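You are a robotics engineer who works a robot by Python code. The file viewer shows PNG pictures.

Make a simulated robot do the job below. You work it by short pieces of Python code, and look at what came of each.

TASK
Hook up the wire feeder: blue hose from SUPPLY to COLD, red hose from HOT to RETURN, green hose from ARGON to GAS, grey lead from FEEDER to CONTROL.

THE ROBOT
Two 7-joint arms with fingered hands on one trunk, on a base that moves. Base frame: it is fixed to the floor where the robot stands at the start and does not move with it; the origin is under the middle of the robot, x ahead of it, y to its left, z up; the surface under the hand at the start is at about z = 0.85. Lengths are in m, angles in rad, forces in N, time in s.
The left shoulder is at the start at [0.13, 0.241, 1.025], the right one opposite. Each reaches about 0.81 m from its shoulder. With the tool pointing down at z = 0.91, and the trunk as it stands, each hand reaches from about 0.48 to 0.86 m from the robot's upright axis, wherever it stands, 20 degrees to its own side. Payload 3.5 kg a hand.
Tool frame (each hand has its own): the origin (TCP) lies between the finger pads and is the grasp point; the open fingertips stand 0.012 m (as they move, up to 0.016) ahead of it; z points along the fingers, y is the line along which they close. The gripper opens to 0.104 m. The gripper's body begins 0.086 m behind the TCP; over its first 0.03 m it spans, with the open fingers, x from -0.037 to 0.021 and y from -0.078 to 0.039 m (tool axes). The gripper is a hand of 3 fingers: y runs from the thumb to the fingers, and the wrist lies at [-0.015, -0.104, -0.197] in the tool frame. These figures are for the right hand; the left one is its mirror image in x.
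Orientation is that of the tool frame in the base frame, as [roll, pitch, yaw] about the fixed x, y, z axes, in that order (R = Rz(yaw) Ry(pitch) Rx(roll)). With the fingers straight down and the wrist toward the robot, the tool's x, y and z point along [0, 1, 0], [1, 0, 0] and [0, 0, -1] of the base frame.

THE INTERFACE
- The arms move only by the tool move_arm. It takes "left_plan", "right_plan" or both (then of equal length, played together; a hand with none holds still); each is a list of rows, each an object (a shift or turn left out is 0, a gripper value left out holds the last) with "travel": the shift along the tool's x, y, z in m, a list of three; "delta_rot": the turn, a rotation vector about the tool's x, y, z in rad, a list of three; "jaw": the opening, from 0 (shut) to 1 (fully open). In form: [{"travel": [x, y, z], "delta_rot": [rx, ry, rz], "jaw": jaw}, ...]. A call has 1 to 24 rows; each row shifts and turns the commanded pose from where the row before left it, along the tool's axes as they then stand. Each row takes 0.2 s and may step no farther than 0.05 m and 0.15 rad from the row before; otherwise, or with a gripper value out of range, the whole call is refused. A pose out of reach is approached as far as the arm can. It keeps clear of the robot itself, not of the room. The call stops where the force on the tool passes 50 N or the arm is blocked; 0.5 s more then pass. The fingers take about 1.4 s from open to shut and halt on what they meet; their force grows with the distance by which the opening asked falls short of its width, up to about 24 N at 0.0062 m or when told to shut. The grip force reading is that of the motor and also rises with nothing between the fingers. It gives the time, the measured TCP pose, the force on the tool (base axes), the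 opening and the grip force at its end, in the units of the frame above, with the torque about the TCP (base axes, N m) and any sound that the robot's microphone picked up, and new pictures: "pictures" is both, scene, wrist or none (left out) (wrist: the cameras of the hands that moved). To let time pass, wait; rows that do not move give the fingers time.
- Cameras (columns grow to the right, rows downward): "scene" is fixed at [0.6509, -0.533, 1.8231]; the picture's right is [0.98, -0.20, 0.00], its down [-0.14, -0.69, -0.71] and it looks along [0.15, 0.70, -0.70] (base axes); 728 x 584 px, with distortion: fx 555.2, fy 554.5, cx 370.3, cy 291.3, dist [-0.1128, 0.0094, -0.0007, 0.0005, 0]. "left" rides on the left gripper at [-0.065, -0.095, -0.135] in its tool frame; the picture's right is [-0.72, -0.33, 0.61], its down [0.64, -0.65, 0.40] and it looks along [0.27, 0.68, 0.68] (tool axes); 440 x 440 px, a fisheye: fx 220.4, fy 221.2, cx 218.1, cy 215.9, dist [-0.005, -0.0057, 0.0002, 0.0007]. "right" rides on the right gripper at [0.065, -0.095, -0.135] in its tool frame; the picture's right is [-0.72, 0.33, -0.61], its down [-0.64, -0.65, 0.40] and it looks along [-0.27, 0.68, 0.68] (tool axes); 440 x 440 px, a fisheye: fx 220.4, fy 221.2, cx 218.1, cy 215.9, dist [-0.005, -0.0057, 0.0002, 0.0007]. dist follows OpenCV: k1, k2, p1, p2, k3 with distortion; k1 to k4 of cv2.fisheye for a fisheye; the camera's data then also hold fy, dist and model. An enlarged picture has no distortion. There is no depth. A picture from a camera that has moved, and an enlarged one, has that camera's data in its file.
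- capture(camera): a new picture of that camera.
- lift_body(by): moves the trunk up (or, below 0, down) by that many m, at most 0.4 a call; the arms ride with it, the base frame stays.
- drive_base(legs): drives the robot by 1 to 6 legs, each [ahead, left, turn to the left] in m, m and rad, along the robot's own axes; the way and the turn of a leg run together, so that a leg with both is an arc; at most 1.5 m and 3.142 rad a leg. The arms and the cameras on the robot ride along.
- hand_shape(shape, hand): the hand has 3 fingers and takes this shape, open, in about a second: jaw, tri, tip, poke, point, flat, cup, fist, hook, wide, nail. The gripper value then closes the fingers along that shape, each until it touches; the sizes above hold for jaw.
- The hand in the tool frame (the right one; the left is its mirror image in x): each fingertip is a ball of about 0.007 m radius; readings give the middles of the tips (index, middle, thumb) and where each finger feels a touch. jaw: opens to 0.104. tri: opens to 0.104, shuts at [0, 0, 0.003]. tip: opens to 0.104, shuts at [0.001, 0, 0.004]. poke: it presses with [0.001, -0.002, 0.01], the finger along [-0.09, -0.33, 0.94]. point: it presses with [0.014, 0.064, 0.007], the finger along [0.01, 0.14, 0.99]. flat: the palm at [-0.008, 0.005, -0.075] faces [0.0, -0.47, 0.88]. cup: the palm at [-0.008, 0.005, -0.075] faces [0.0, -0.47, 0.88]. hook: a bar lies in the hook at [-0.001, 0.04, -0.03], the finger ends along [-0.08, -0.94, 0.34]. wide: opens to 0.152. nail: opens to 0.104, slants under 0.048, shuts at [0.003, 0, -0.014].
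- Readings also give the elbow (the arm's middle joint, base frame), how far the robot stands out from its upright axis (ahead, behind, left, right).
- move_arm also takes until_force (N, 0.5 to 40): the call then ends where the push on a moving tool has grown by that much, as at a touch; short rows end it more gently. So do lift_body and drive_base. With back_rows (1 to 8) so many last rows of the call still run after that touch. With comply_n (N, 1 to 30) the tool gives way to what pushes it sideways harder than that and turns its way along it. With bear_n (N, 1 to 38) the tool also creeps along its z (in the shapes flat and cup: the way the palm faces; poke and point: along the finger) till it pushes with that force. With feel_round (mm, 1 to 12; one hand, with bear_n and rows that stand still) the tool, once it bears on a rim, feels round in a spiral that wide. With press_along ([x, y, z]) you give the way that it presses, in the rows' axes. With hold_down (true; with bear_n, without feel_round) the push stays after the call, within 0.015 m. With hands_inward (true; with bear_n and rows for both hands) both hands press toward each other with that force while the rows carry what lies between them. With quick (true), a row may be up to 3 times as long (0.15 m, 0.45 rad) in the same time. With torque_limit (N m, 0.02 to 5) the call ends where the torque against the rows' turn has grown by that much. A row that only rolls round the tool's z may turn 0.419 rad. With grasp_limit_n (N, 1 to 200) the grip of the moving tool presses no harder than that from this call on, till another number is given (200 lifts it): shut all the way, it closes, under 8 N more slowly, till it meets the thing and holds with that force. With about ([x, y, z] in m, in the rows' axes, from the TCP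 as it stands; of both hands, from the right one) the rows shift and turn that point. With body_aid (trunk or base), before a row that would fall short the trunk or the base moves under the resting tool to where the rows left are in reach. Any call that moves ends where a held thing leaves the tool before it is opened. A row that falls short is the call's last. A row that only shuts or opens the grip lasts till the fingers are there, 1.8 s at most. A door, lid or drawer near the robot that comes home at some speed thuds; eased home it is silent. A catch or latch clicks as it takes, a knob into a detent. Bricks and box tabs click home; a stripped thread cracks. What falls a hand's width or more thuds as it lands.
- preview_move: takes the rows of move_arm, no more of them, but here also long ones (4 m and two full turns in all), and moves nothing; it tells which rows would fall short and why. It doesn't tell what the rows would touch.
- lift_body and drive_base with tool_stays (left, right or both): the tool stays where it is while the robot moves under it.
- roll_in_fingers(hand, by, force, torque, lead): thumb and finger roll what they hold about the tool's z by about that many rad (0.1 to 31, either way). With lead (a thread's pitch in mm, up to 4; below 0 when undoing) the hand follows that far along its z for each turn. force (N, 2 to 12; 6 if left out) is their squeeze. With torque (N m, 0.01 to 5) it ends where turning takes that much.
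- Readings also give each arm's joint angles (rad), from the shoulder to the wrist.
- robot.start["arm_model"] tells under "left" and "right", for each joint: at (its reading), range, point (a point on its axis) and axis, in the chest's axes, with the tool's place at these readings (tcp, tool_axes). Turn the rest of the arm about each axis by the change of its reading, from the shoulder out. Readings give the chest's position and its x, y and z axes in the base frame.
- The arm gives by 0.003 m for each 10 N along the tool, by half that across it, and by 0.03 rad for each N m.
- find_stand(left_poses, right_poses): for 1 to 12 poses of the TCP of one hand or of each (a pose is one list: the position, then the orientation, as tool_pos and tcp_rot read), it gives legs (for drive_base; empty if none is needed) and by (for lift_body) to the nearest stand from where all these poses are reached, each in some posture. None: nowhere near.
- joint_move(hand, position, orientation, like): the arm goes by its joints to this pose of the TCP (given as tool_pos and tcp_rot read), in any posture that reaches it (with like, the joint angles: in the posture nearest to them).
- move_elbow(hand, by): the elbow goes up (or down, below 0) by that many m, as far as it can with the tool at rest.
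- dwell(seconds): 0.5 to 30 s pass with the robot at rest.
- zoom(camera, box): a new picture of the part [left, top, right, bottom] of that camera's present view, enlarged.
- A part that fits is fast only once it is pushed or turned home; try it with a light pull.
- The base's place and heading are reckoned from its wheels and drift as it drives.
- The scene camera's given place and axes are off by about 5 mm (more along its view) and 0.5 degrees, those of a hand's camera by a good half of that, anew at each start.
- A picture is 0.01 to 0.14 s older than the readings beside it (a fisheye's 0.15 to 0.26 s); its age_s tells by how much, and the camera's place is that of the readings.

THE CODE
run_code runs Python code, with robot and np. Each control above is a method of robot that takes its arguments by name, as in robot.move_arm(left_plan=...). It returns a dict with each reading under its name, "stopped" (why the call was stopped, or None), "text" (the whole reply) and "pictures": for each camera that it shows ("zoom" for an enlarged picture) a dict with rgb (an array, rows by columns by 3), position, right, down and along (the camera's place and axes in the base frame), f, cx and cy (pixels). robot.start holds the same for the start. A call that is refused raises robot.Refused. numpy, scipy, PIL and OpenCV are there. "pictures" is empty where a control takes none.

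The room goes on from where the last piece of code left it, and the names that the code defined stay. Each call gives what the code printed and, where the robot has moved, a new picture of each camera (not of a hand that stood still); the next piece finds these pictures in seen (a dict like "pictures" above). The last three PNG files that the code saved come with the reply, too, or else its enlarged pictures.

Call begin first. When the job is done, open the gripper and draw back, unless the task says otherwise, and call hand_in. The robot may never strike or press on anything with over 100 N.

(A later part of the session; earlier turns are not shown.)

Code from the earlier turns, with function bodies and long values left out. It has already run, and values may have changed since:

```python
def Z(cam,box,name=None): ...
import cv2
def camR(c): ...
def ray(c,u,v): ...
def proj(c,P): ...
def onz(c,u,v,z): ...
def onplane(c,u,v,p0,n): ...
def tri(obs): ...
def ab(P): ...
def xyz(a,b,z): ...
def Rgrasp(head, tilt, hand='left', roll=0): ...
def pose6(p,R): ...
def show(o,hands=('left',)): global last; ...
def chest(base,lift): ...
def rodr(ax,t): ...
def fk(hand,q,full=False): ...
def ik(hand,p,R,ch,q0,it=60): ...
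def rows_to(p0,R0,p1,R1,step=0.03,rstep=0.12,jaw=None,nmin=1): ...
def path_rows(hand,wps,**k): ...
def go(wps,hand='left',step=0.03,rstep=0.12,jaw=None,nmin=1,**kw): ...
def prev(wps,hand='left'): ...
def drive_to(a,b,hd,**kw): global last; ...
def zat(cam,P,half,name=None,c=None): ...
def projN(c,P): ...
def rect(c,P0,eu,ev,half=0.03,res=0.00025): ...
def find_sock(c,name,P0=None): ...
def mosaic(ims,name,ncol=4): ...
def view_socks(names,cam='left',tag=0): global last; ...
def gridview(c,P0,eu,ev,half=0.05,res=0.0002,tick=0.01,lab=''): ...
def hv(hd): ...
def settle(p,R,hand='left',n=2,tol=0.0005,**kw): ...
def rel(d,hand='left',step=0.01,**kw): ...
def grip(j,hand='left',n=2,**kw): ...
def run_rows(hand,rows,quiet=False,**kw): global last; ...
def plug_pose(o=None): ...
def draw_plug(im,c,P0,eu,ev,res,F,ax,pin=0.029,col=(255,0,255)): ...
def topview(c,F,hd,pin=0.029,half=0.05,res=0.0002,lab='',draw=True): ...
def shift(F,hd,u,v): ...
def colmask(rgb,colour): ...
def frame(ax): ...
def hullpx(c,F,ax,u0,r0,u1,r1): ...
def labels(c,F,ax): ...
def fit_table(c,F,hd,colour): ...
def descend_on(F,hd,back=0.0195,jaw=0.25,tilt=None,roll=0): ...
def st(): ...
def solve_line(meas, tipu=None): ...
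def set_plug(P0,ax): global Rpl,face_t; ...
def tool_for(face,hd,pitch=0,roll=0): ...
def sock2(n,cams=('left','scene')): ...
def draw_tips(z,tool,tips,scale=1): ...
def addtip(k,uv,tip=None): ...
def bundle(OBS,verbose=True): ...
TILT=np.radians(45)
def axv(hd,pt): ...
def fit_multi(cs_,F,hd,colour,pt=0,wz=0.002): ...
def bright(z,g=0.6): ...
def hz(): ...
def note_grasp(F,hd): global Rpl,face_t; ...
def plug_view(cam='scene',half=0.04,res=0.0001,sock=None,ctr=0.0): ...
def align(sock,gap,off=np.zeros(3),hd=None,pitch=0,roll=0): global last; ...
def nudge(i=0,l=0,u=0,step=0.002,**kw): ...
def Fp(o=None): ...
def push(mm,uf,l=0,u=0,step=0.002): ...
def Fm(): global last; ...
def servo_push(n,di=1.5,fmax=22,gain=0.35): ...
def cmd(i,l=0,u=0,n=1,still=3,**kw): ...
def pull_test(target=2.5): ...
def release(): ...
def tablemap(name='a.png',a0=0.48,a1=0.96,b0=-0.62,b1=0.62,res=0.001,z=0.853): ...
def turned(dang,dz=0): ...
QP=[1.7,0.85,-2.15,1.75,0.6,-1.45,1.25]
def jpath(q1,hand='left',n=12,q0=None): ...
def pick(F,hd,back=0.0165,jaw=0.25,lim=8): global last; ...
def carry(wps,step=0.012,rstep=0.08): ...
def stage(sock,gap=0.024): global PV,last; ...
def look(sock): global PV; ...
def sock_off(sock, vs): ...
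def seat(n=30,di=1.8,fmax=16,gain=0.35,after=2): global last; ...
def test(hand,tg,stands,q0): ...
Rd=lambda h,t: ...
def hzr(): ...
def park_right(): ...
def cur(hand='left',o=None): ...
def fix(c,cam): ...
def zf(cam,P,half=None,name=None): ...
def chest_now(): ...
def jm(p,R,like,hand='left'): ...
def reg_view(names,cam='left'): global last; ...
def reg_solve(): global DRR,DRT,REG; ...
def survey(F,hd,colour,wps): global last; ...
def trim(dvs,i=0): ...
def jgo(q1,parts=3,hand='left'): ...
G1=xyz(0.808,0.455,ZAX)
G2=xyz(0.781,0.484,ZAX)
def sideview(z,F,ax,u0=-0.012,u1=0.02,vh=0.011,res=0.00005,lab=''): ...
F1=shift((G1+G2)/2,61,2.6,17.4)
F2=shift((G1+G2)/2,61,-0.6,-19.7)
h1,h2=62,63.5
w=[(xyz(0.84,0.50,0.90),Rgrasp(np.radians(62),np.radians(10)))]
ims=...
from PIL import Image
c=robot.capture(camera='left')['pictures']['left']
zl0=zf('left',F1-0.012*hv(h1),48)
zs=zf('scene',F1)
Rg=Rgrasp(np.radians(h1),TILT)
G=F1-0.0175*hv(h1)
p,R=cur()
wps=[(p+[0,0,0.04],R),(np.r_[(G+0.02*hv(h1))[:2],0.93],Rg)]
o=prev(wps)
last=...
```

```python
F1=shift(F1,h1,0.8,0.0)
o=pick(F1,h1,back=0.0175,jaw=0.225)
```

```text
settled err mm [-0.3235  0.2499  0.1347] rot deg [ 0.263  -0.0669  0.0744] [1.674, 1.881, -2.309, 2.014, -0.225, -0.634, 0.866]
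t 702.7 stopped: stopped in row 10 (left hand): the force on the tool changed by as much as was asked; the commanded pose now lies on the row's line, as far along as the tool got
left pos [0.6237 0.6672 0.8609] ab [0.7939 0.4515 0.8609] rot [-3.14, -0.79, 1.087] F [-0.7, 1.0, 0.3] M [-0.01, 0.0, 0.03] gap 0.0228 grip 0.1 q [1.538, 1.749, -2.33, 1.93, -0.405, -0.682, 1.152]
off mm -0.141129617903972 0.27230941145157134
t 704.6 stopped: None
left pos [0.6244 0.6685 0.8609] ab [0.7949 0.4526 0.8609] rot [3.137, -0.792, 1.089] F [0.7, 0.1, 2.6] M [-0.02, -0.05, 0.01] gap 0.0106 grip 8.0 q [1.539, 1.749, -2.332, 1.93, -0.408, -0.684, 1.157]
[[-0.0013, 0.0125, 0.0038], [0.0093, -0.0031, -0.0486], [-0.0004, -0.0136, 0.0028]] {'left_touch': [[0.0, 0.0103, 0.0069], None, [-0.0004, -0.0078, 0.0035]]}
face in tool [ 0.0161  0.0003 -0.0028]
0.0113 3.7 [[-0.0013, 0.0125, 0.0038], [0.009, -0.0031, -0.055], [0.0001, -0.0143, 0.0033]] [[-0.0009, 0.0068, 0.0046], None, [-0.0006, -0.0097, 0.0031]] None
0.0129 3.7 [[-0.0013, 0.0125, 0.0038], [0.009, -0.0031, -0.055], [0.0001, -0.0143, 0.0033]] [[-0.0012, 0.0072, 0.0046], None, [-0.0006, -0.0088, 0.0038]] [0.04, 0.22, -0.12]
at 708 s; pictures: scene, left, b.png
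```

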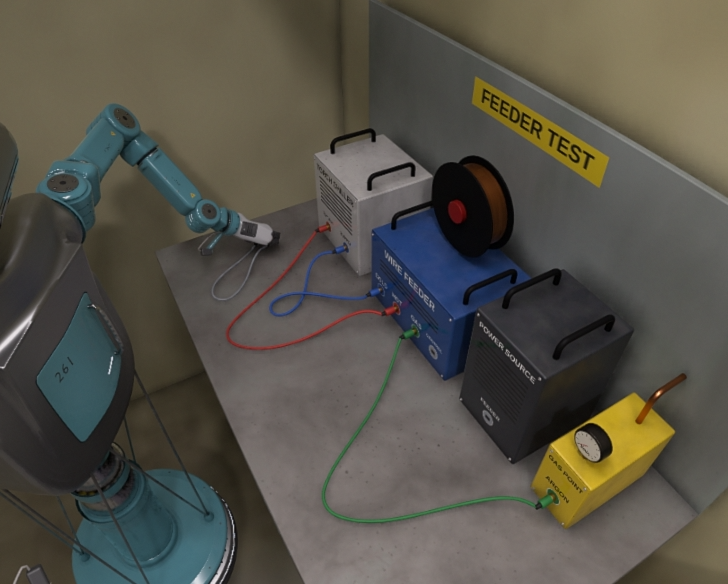

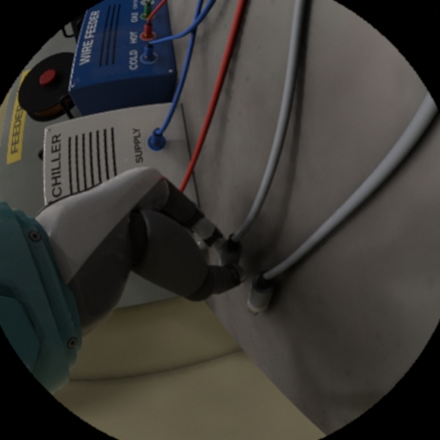

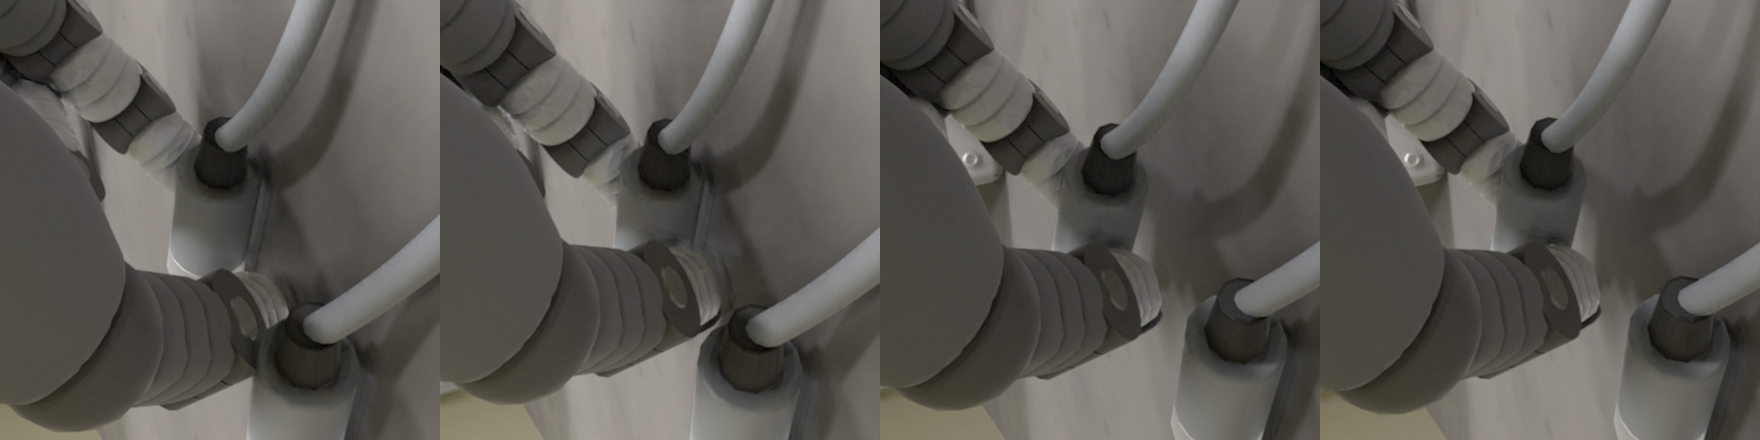

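```python
W=[(0.785,0.44,0.94,62),(0.76,0.33,0.97,35),(0.75,0.20,0.98,10),(0.75,0.08,0.97,-5),(0.75,-0.01,0.93,-10),(0.75,-0.01,0.865,-10)]
o=prev([(xyz(a,b,z),Rgrasp(np.radians(h),TILT)) for a,b,z,h in W])
if 'fall short' not in o['text']:
    carry(W[:3])
    mosaic([hz()],'b.png')
```

```text
PREVIEW every row is in reach
left fingertips at the last pose, as now bent (base frame): [[0.717, 0.205, 0.863], [0.686, 0.226, 0.912], [0.722, 0.232, 0.865]]
(0.785, 0.44, 0.94, 62) [ 1.32  1.96 -1.89  2.17 -0.05 -0.65  0.79] [ 0.27  0.86 -0.1 ]
0.0129 3.2 [[-0.0013, 0.0125, 0.0038], [0.009, -0.0031, -0.055], [0.0001, -0.0143, 0.0033]] [[-0.0015, 0.0071, 0.0042], None, [0.0, -0.0086, 0.0025]] None
(0.76, 0.33, 0.97, 35) [ 1.21  1.97 -1.73  2.33 -0.02 -0.4   0.53] [0.19 0.26 0.4 ]
0.0129 3.5 [[-0.0013, 0.0125, 0.0038], [0.009, -0.0031, -0.055], [0.0001, -0.0143, 0.0033]] [[-0.0004, 0.007, 0.0037], None, [0.0003, -0.0087, 0.0031]] None
(0.75, 0.2, 0.98, 10) [ 0.85  1.73 -1.24  2.31  0.42 -0.29  0.  ] [ 0.16  0.16 -0.8 ]
0.0129 3.2 [[-0.0013, 0.0125, 0.0038], [0.009, -0.0031, -0.055], [0.0001, -0.0143, 0.0033]] [[-0.0013, 0.0073, 0.0041], None, [-0.0005, -0.0089, 0.0028]] None
at 715 s; pictures: scene, left, b.png
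```

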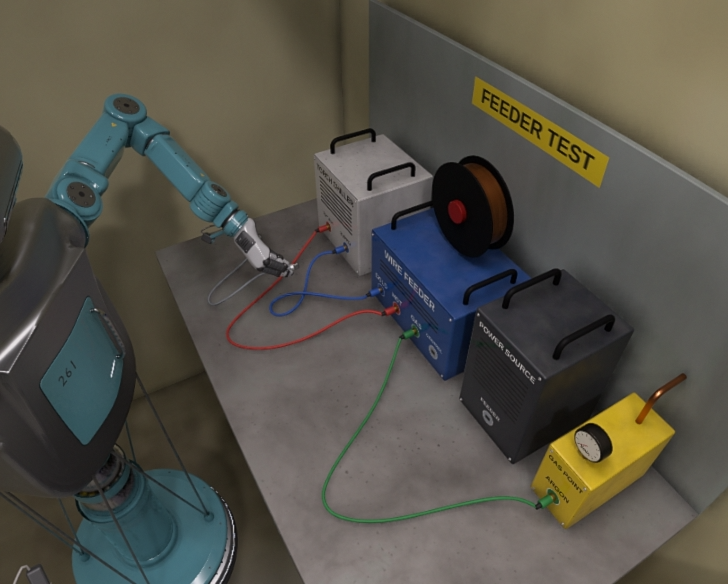

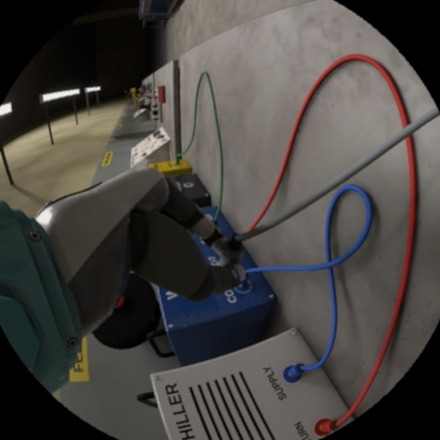

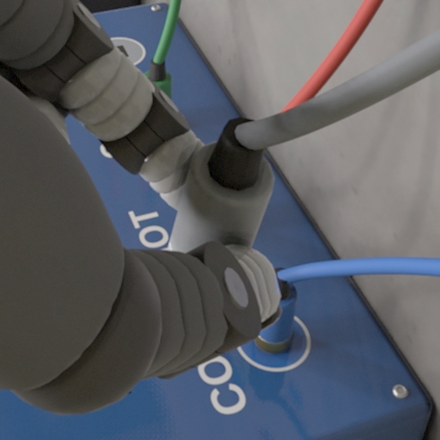

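```python
carry(W[3:5])
mosaic([hz()],'b.png');tablemap('a.png',b0=-0.3,b1=0.6)
```

```text
(0.75, 0.08, 0.97, -5) [ 0.92  1.34 -1.18  2.15  0.94 -0.43 -0.65] [ 0.28  0.22 -0.2 ]
0.0129 4.1 [[-0.0013, 0.0125, 0.0038], [0.009, -0.0031, -0.055], [0.0001, -0.0143, 0.0033]] [[-0.001, 0.0072, 0.0038], None, [-0.0003, -0.0091, 0.0034]] None
(0.75, -0.01, 0.93, -10) [ 0.96  1.01 -1.19  1.94  0.89 -0.52 -0.72] [ 0.03  0.1  -0.3 ]
0.0129 3.6 [[-0.0013, 0.0125, 0.0038], [0.009, -0.0031, -0.055], [0.0001, -0.0143, 0.0033]] [[-0.0012, 0.0067, 0.0036], None, [0.0001, -0.0088, 0.0032]] None
at 725 s; pictures: scene, left, b.png, a.png
```

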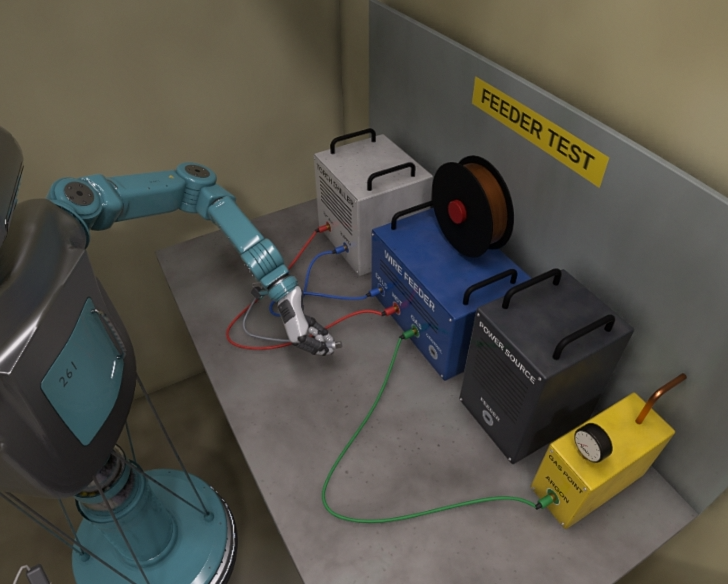

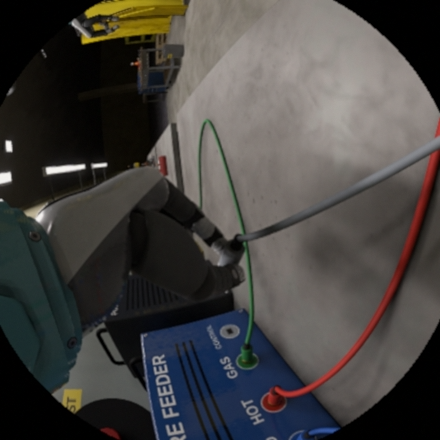

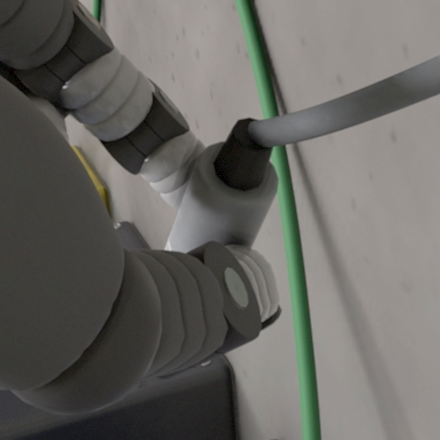

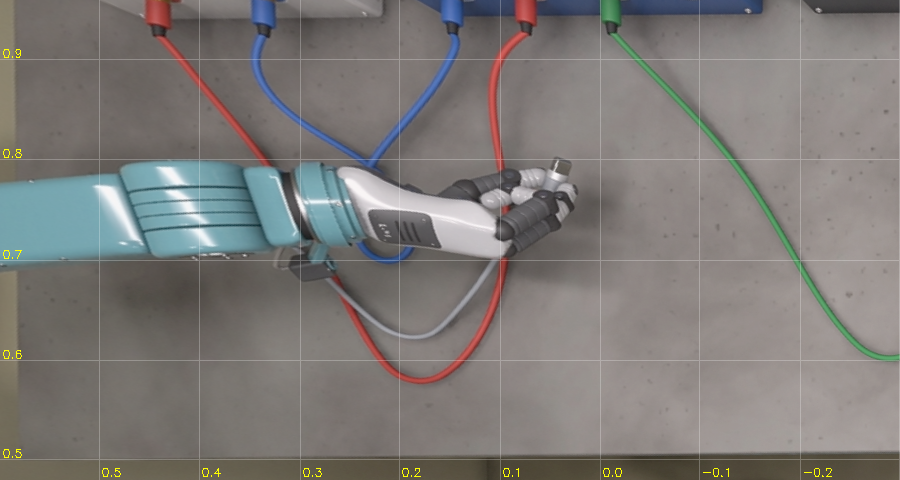

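```python
def setdown(a,b,h,jaw=0.3):
    global last
    Rg=Rgrasp(np.radians(h),TILT)
    o=go([(xyz(a,b,0.88),Rg)],step=0.01,rstep=0.08,quiet=True)
    if o['stopped']: return o
    o=go([(xyz(a,b,0.857),None)],step=0.003,until_force=2.0,quiet=True)
    ims=[hz()]
    if cur()[0][2]>0.866: print('touched high');mosaic(ims,'b.png');return o
    Fg,Rp=plug_pose()
    for j in (0.16,0.2,jaw): grip(j,n=2,quiet=True);ims.append(hz())
    rel([0,0,0.04],step=0.01,quiet=True);last=robot.dwell(seconds=0.5);mosaic(ims,'b.png');return Fg
Fg=setdown(0.73,-0.04,-10)
print(ab(Fg))
```

```text
t 732.5 stopped: stopped in row 8 (left hand): the force on the tool changed by as much as was asked; the commanded pose now lies on the row's line, as far along as the tool got
left pos [0.7068 0.1823 0.8611] ab [ 0.729  -0.0361  0.8611] rot [3.132, -0.787, -0.17] F [-0.4, 0.2, 0.8] M [0.01, 0.01, 0.0] gap 0.011 grip 4.6 q [0.819, 0.857, -1.196, 1.805, 0.684, -0.445, -0.672]
[[-0.0011, 0.0145, 0.0043], [0.0089, -0.003, -0.0561], [-0.0001, -0.0165, 0.0038]] {'left_touch': [[-0.0022, 0.0155, 0.0109], None, [-0.0026, -0.0155, 0.0078]]}
[[-0.0005, 0.0177, 0.0037], [0.0089, -0.003, -0.0561], [-0.0001, -0.0196, 0.003]] {'left_touch': [None, None, [-0.0046, -0.0227, 0.0117]]}
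[[0.0, 0.0221, 0.0037], [0.009, -0.0037, -0.0481], [-0.0005, -0.0237, 0.0023]] {'left_touch': [None, None, [-0.003, -0.0276, 0.0115]]}
[ 0.7439 -0.0479  0.8581]
at 738 s; pictures: scene, left, b.png
```

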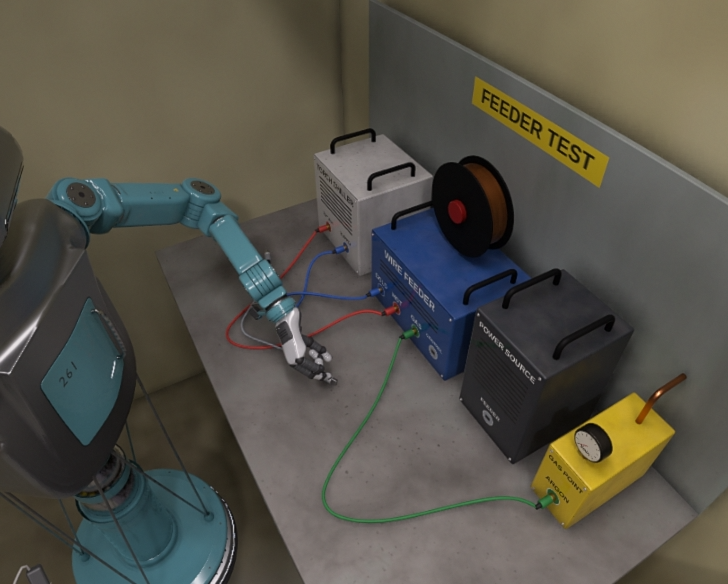

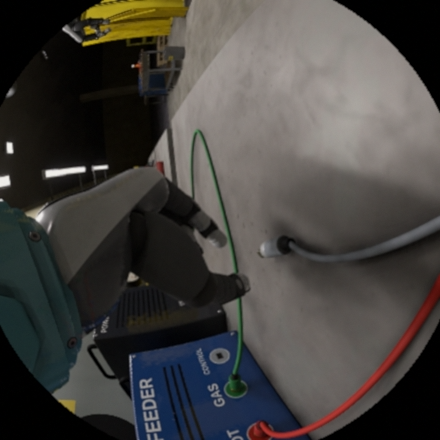

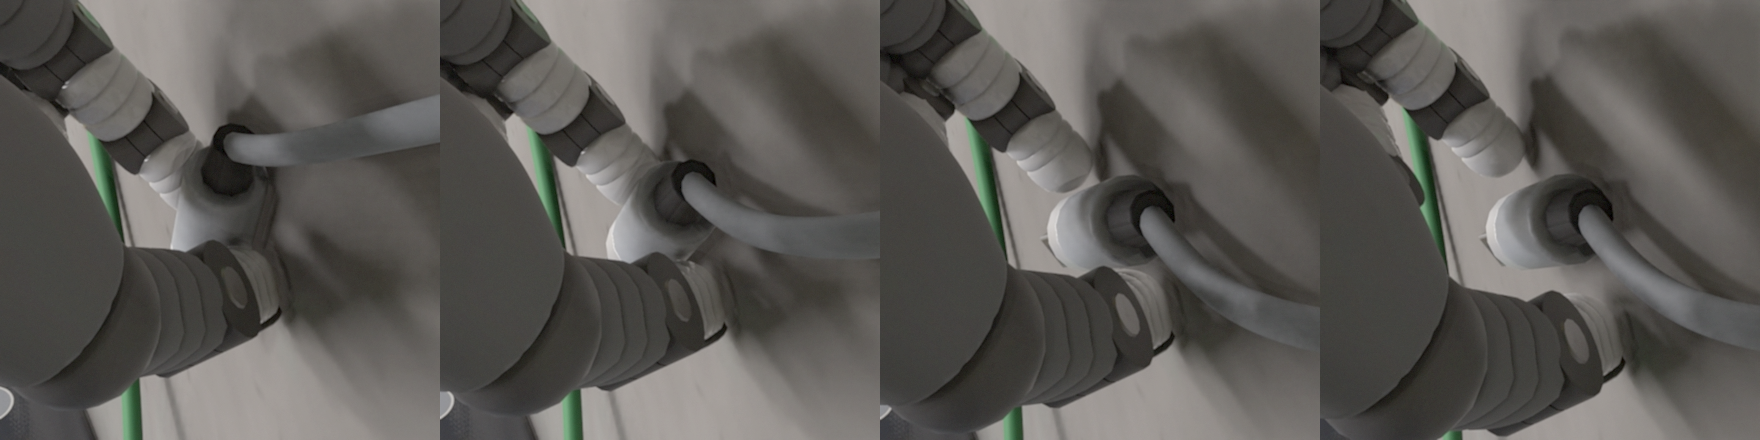

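```python
W=[(0.75,0.0,1.0,-5),(0.78,0.2,1.0,20),(0.80,0.42,1.0,55)]
wps=[(xyz(a,b,z),Rgrasp(np.radians(h),TILT)) for a,b,z,h in W]
o=prev(wps)
if 'fall short' not in o['text']:
    go(wps);last=robot.dwell(seconds=0.6);tablemap('a.png',b0=-0.4,b1=0.6)
```

```text
PREVIEW every row is in reach
left fingertips at the last pose, as now bent (base frame): [[0.653, 0.63, 0.998], [0.613, 0.62, 1.041], [0.614, 0.656, 0.999]]
t 741.9 stopped: None
left pos [0.6312 0.6413 0.9986] ab [0.7934 0.4246 0.9986] rot [3.134, -0.788, 0.972] F [-0.2, 0.8, -0.1] M [0.03, 0.0, 0.02] gap 0.0299 grip 0.0 q [0.958, 2.049, -1.454, 2.231, 0.075, -0.515, 0.757]
at 743 s; pictures: scene, left, a.png
```

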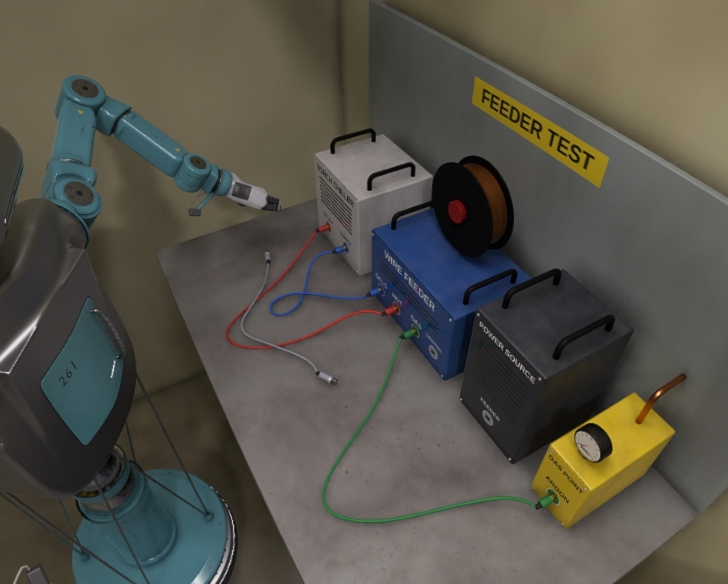

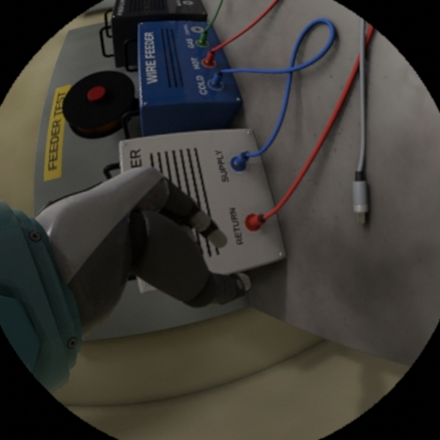

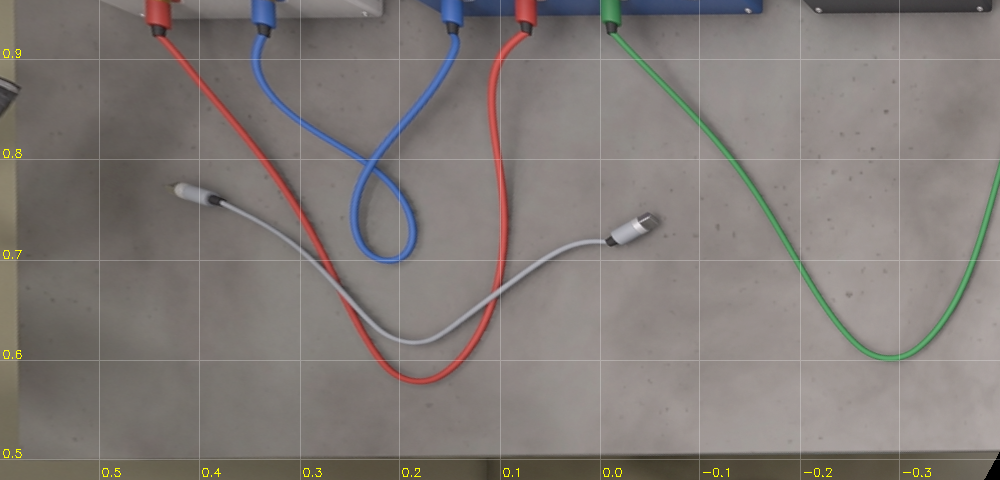

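```python
F2=xyz(0.772,0.418,0.858);h2=87
za=zf('left',F2-0.012*hv(h2),48);zs=zf('scene',F2)
Rg=Rgrasp(np.radians(h2),TILT);G=F2-0.0175*hv(h2)
wps=[(np.r_[(G+0.05*hv(h2))[:2],0.93],Rg)]
o=prev(wps+[(np.r_[G[:2],0.86],Rg)])
if 'fall short' not in o['text']:
    go(wps,jaw=0.25);last=robot.dwell(seconds=0.6)
    zb=zf('left',F2-0.012*hv(h2),48)
    mosaic([topview(z,F2,h2,0.013) for z in (za,zb,zs)],'a.png',3)
```

```text
PREVIEW every row is in reach
left fingertips at the last pose, as now bent (base frame): [[0.631, 0.616, 0.859], [0.603, 0.587, 0.902], [0.585, 0.618, 0.86]]
t 744.0 stopped: None
left pos [0.6102 0.6642 0.9335] ab [0.7801 0.4527 0.9335] rot [3.139, -0.787, 1.53] F [0.0, 0.3, -0.1] M [0.0, -0.02, -0.01] gap 0.0275 grip 0.0 q [0.976, 1.752, -1.553, 2.18, 0.154, -1.187, 1.038]
at 745 s; pictures: scene, left, a.png
```

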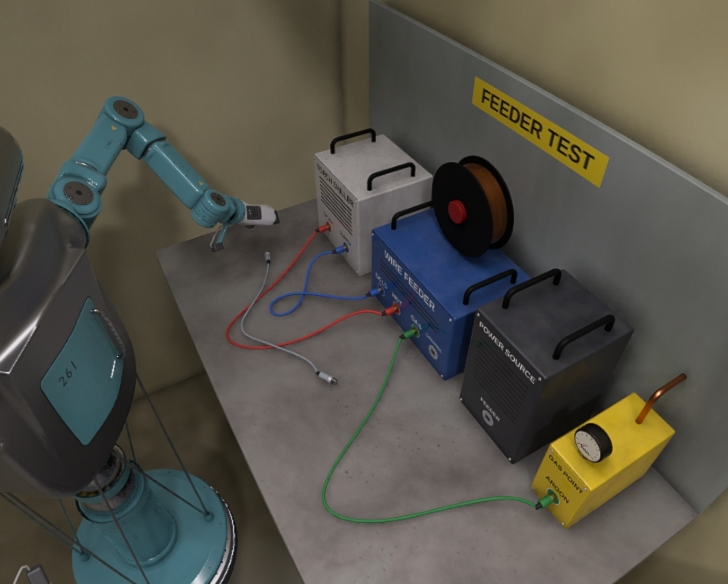

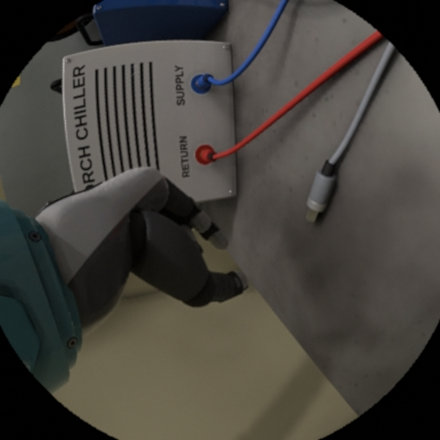

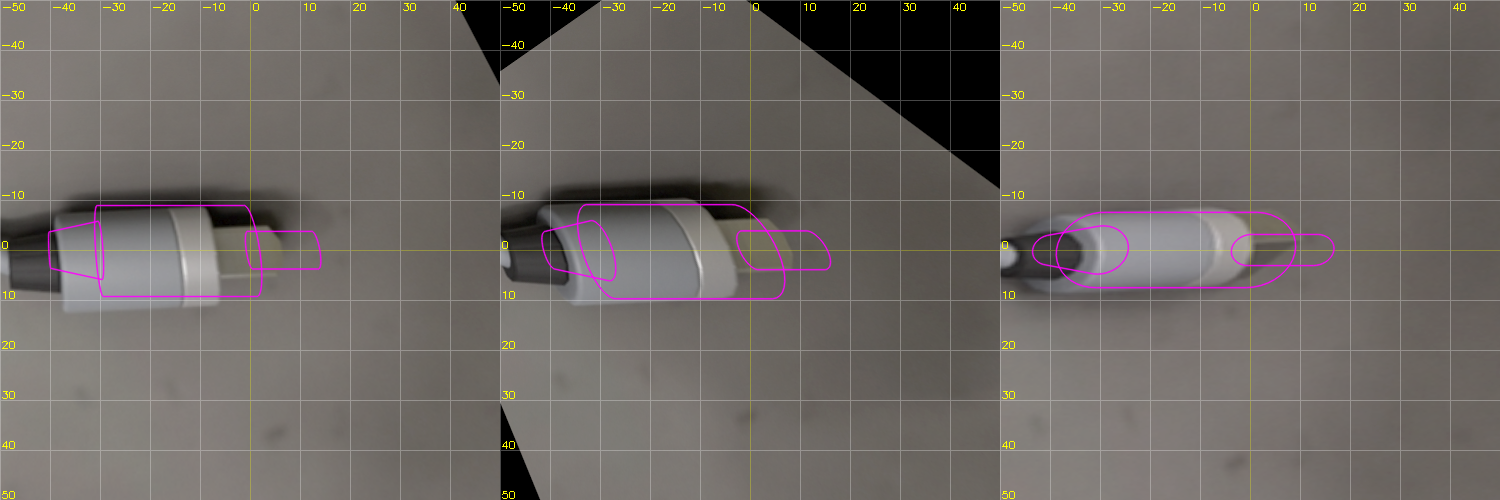

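```python
F2=shift(F2,h2,-7.5,0.3);h2=88.5
mosaic([topview(z,F2,h2,0.013) for z in (za,zb,zs)],'a.png',3)
o=pick(F2,h2,back=0.0175,jaw=0.25)
```

```text
settled err mm [-0.5456  1.1765 -1.0653] rot deg [ 0.0314 -0.1462  0.4077] [0.906, 1.52, -1.574, 2.164, 0.089, -1.414, 1.159]
t 749.7 stopped: stopped in row 9 (left hand): the force on the tool changed by as much as was asked; the commanded pose now lies on the row's line, as far along as the tool got
left pos [0.609  0.6055 0.8606] ab [0.7615 0.397  0.8606] rot [3.138, -0.786, 1.559] F [-0.4, -0.2, 1.8] M [0.01, 0.07, 0.01] gap 0.025 grip 0.1 q [0.867, 1.463, -1.592, 2.103, 0.051, -1.407, 1.204]
off mm -1.9138524316647323 0.5900727421300094
t 751.4 stopped: None
left pos [0.6093 0.6059 0.8609] ab [0.7619 0.3973 0.8609] rot [3.134, -0.792, 1.562] F [0.7, -0.7, 4.9] M [0.02, -0.07, -0.05] gap 0.0074 grip 8.2 q [0.866, 1.461, -1.593, 2.101, 0.044, -1.41, 1.206]
[[0.0002, 0.013, 0.005], [0.0077, -0.0035, -0.0482], [0.0, -0.0125, 0.0032]] {'left_touch': [[-0.0012, 0.012, 0.0083], None, [-0.0003, -0.0079, 0.0043]]}
face in tool [ 0.019   0.0008 -0.0029]
0.0062 3.9 [[-0.0009, 0.0136, 0.0046], [0.0082, -0.0032, -0.0556], [0.0002, -0.0124, 0.0047]] [[-0.0016, 0.0085, 0.0054], None, [-0.0003, -0.007, 0.0038]] None
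0.0059 3.1 [[-0.0009, 0.0136, 0.0046], [0.0082, -0.0032, -0.0556], [0.0002, -0.0124, 0.0047]] [[-0.0006, 0.0094, 0.0045], None, [-0.0001, -0.0073, 0.0041]] [0.0, -0.08, 0.01]
at 754 s; pictures: scene, left, a.png, b.png
```

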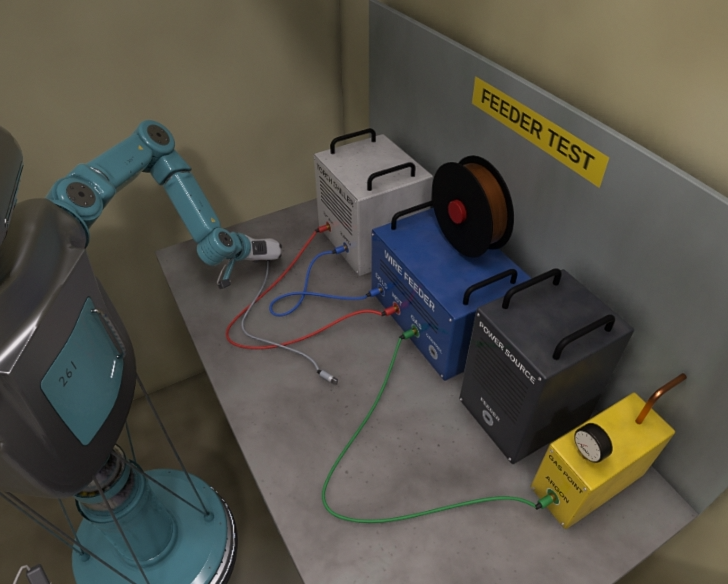

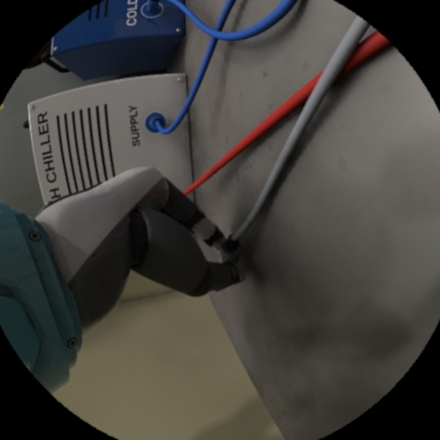

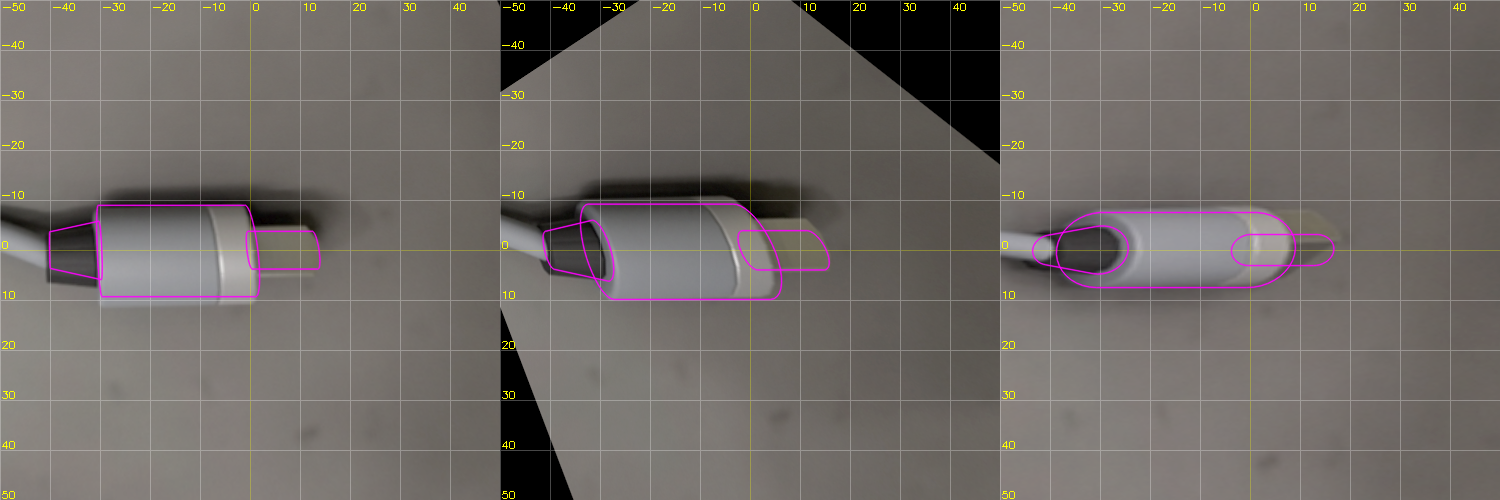

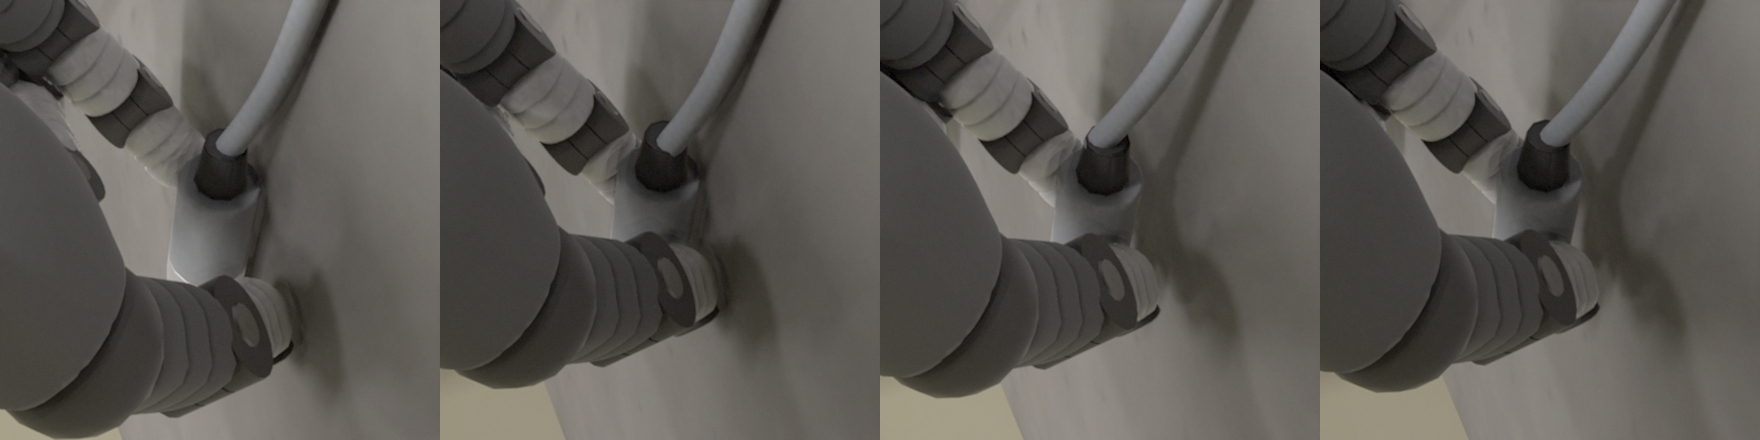

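```python
W=[(0.77,0.39,0.93,85),(0.79,0.30,0.97,55),(0.80,0.18,0.975,28),(0.80,0.08,0.96,10),(0.80,0.02,0.92,0)]
o=prev([(xyz(a,b,z),Rgrasp(np.radians(h),TILT)) for a,b,z,h in W])
if 'fall short' not in o['text']:
    carry(W)
    mosaic([hz()],'b.png');tablemap('a.png',b0=-0.4,b1=0.6)
```

```text
PREVIEW every row is in reach
left fingertips at the last pose, as now bent (base frame): [[0.758, 0.248, 0.917], [0.721, 0.265, 0.967], [0.758, 0.275, 0.919]]
(0.77, 0.39, 0.93, 85) [ 0.94  1.63 -1.49  2.27  0.15 -1.36  1.03] [0.34 0.42 0.3 ]
0.0059 3.5 [[-0.0009, 0.0136, 0.0046], [0.0082, -0.0032, -0.0556], [0.0002, -0.0124, 0.0047]] [[-0.0002, 0.0093, 0.0057], None, [0.0003, -0.0075, 0.0047]] None
(0.79, 0.3, 0.97, 55) [ 0.97  1.69 -1.38  2.35  0.15 -1.01  0.68] [ 0.29 -0.41 -0.4 ]
0.0059 3.6 [[-0.0009, 0.0136, 0.0046], [0.0082, -0.0032, -0.0556], [0.0002, -0.0124, 0.0047]] [[-0.0013, 0.0084, 0.005], None, [0.0, -0.0071, 0.0038]] None
(0.8, 0.18, 0.975, 28) [ 1.    1.5  -1.29  2.23  0.31 -0.7   0.25] [-0.03 -0.1  -0.1 ]
0.0075 3.7 [[0.0006, 0.0131, 0.0041], [0.0077, -0.0023, -0.0548], [-0.0011, -0.0135, 0.0034]] [[0.0, 0.0082, 0.005], None, [-0.0013, -0.0075, 0.0034]] None
(0.8, 0.08, 0.96, 10) [ 1.16  1.26 -1.4   2.07  0.54 -0.56 -0.12] [ 0.54  0.04 -1.  ]
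0.0059 3.3 [[0.0006, 0.0131, 0.0041], [0.0077, -0.0023, -0.0548], [0.0004, -0.0144, 0.0039]] [[0.0003, 0.0078, 0.0045], None, [0.0004, -0.0075, 0.0036]] None
(0.8, 0.02, 0.92, 0) [ 1.2   1.08 -1.51  1.85  0.67 -0.4  -0.34] [-0.1   0.03 -0.4 ]
0.0059 3.7 [[0.0006, 0.0131, 0.0041], [0.0077, -0.0023, -0.0548], [0.0004, -0.0144, 0.0039]] [[0.0, 0.0076, 0.0046], None, [-0.0001, -0.0081, 0.0039]] None
at 765 s; pictures: scene, left, b.png, a.png
```

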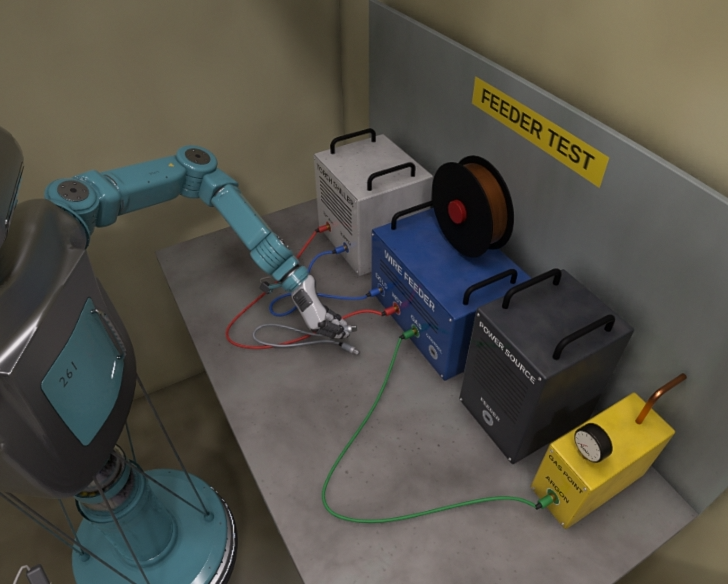

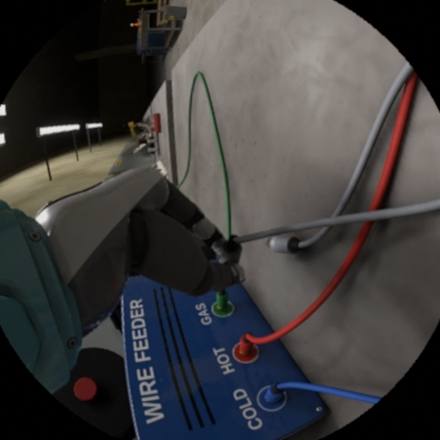

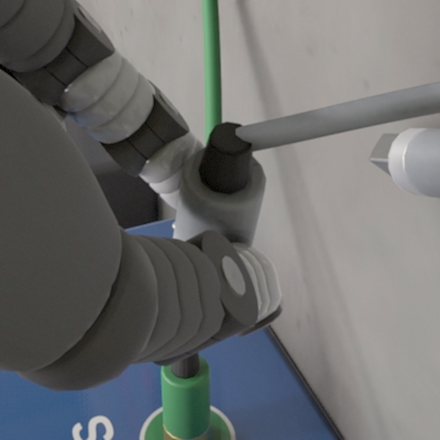

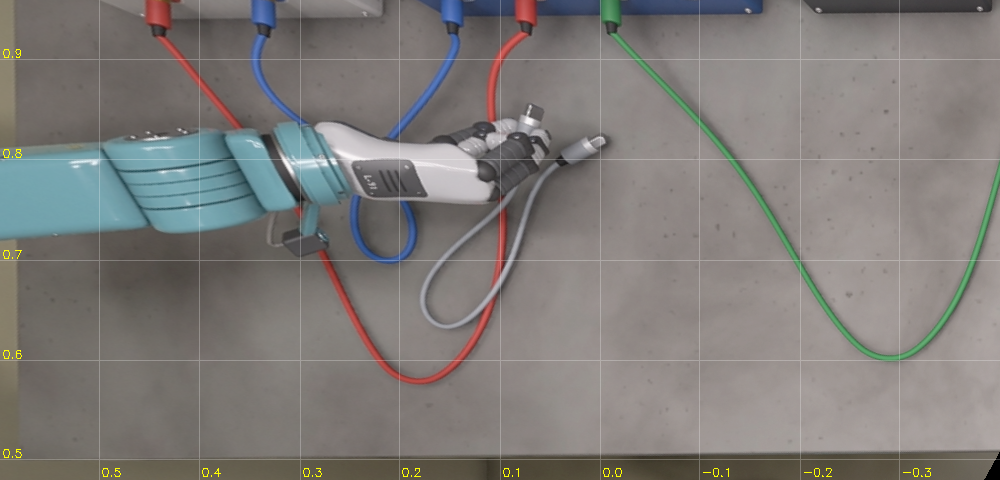

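```python
W=[(0.775,-0.03,0.92,-12),(0.755,-0.075,0.90,-25)]
o=prev([(xyz(a,b,z),Rgrasp(np.radians(h),TILT)) for a,b,z,h in W]+[(xyz(0.755,-0.075,0.86),None)])
if 'fall short' not in o['text']:
    carry(W)
    mosaic([hz()],'b.png');tablemap('a.png',b0=-0.4,b1=0.4)
```

```text
PREVIEW every row is in reach
left fingertips at the last pose, as now bent (base frame): [[0.739, 0.143, 0.857], [0.713, 0.173, 0.905], [0.75, 0.166, 0.859]]
(0.775, -0.03, 0.92, -12) [ 1.39  0.96 -1.72  1.78  0.97 -0.28 -0.63] [-0.54 -0.04  0.4 ]
0.0077 3.1 [[0.0006, 0.0131, 0.0041], [0.0077, -0.0023, -0.0548], [-0.0007, -0.013, 0.0027]] [[-0.0005, 0.0087, 0.0044], None, [-0.0001, -0.0072, 0.0041]] None
(0.755, -0.075, 0.9, -25) [ 1.84  0.6  -2.5   1.59  1.25  0.25 -0.62] [-0.73  0.02 -0.7 ]
0.0094 3.1 [[-0.0007, 0.0135, 0.0035], [0.0077, -0.0023, -0.0548], [-0.0007, -0.013, 0.0027]] [[-0.0001, 0.0082, 0.0039], None, [0.0012, -0.0067, 0.0032]] None
at 768 s; pictures: scene, left, b.png, a.png
```

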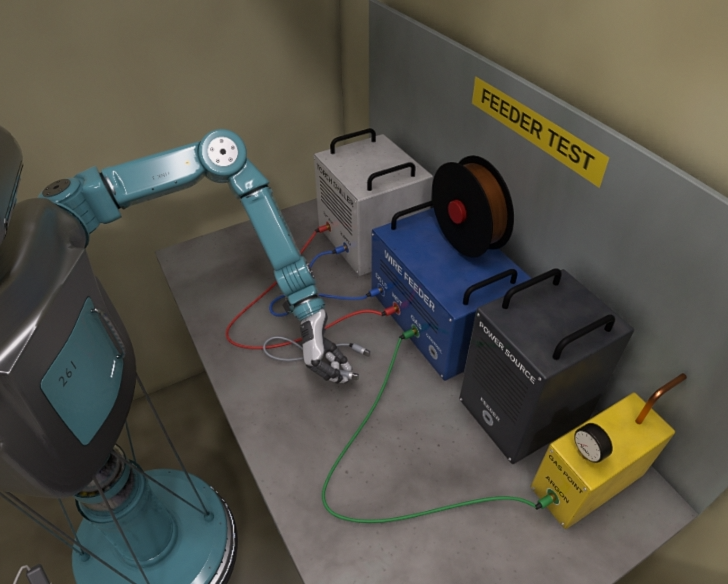

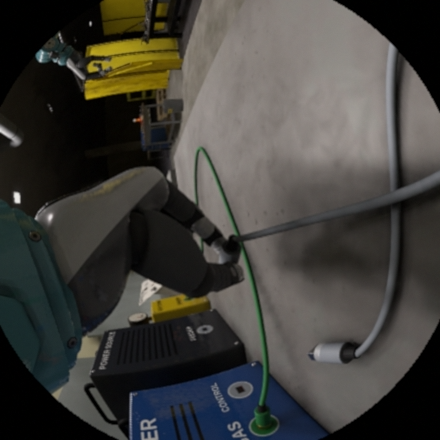

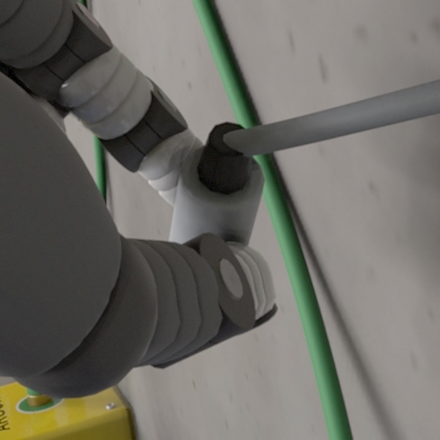

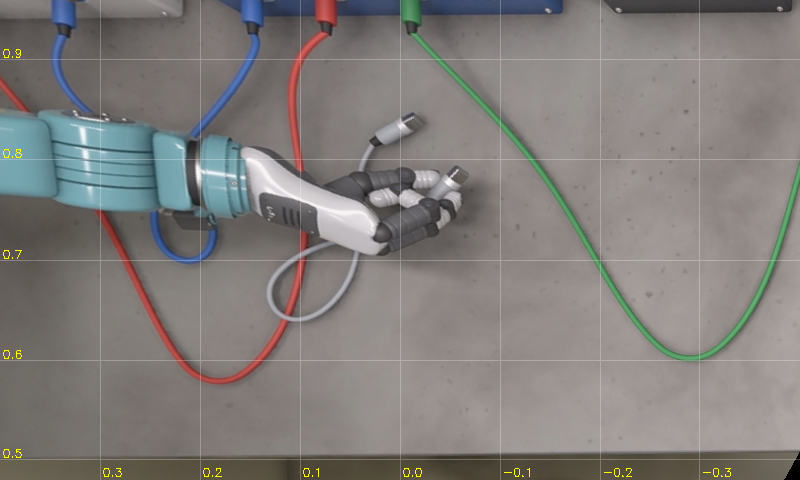

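```python
carry([(0.715,-0.075,0.885,-25)])
Fg=setdown(0.715,-0.075,-25)
if isinstance(Fg,np.ndarray):
    print(ab(Fg))
    wps=[(xyz(0.74,-0.05,1.0),Rgrasp(np.radians(-10),TILT)),(xyz(0.78,0.15,1.02),Rgrasp(np.radians(15),TILT))]
    o=prev(wps)
    if 'fall short' not in o['text']:
        go(wps);last=robot.dwell(seconds=0.6);tablemap('a.png',b0=-0.4,b1=0.4)
```

```text
(0.715, -0.075, 0.885, -25) [ 1.48  0.79 -1.97  1.71  1.23 -0.1  -0.92] [ 0.63  0.32 -0.3 ]
0.0095 3.5 [[-0.0007, 0.0135, 0.0035], [0.0077, -0.0023, -0.0548], [-0.0007, -0.013, 0.0027]] [[0.0002, 0.0094, 0.0048], None, [-0.0003, -0.0073, 0.0028]] None
t 772.4 stopped: stopped in row 8 (left hand): the force on the tool changed by as much as was asked; the commanded pose now lies on the row's line, as far along as the tool got
left pos [0.7034 0.1461 0.8624] ab [ 0.715  -0.0697  0.8624] rot [-3.138, -0.791, -0.429] F [0.3, 0.4, 1.1] M [0.04, -0.01, 0.01] gap 0.0109 grip 4.0 q [1.377, 0.78, -1.906, 1.663, 1.145, -0.089, -0.899]
[[0.0, 0.0156, 0.0043], [0.0084, -0.0036, -0.0515], [0.0009, -0.0159, 0.0024]] {}
[[-0.0004, 0.0175, 0.0043], [0.0089, -0.0042, -0.0486], [-0.0002, -0.0184, 0.0028]] {}
[[0.0, 0.0222, 0.0038], [0.0086, -0.0047, -0.0478], [0.0006, -0.0231, 0.0026]] {}
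[ 0.7299 -0.0863  0.8595]
PREVIEW every row is in reach
left fingertips at the last pose, as now bent (base frame): [[0.707, 0.359, 1.017], [0.671, 0.376, 1.06], [0.694, 0.402, 1.018]]
t 780.5 stopped: None
left pos [0.701  0.3801 1.0183] ab [0.7823 0.1544 1.0183] rot [3.134, -0.781, 0.269] F [-0.5, 0.7, -0.5] M [0.02, 0.0, -0.03] gap 0.0303 grip 0.2 q [1.302, 1.541, -1.435, 2.271, 0.719, -0.583, -0.159]
at 781 s; pictures: scene, left, b.png, a.png
```

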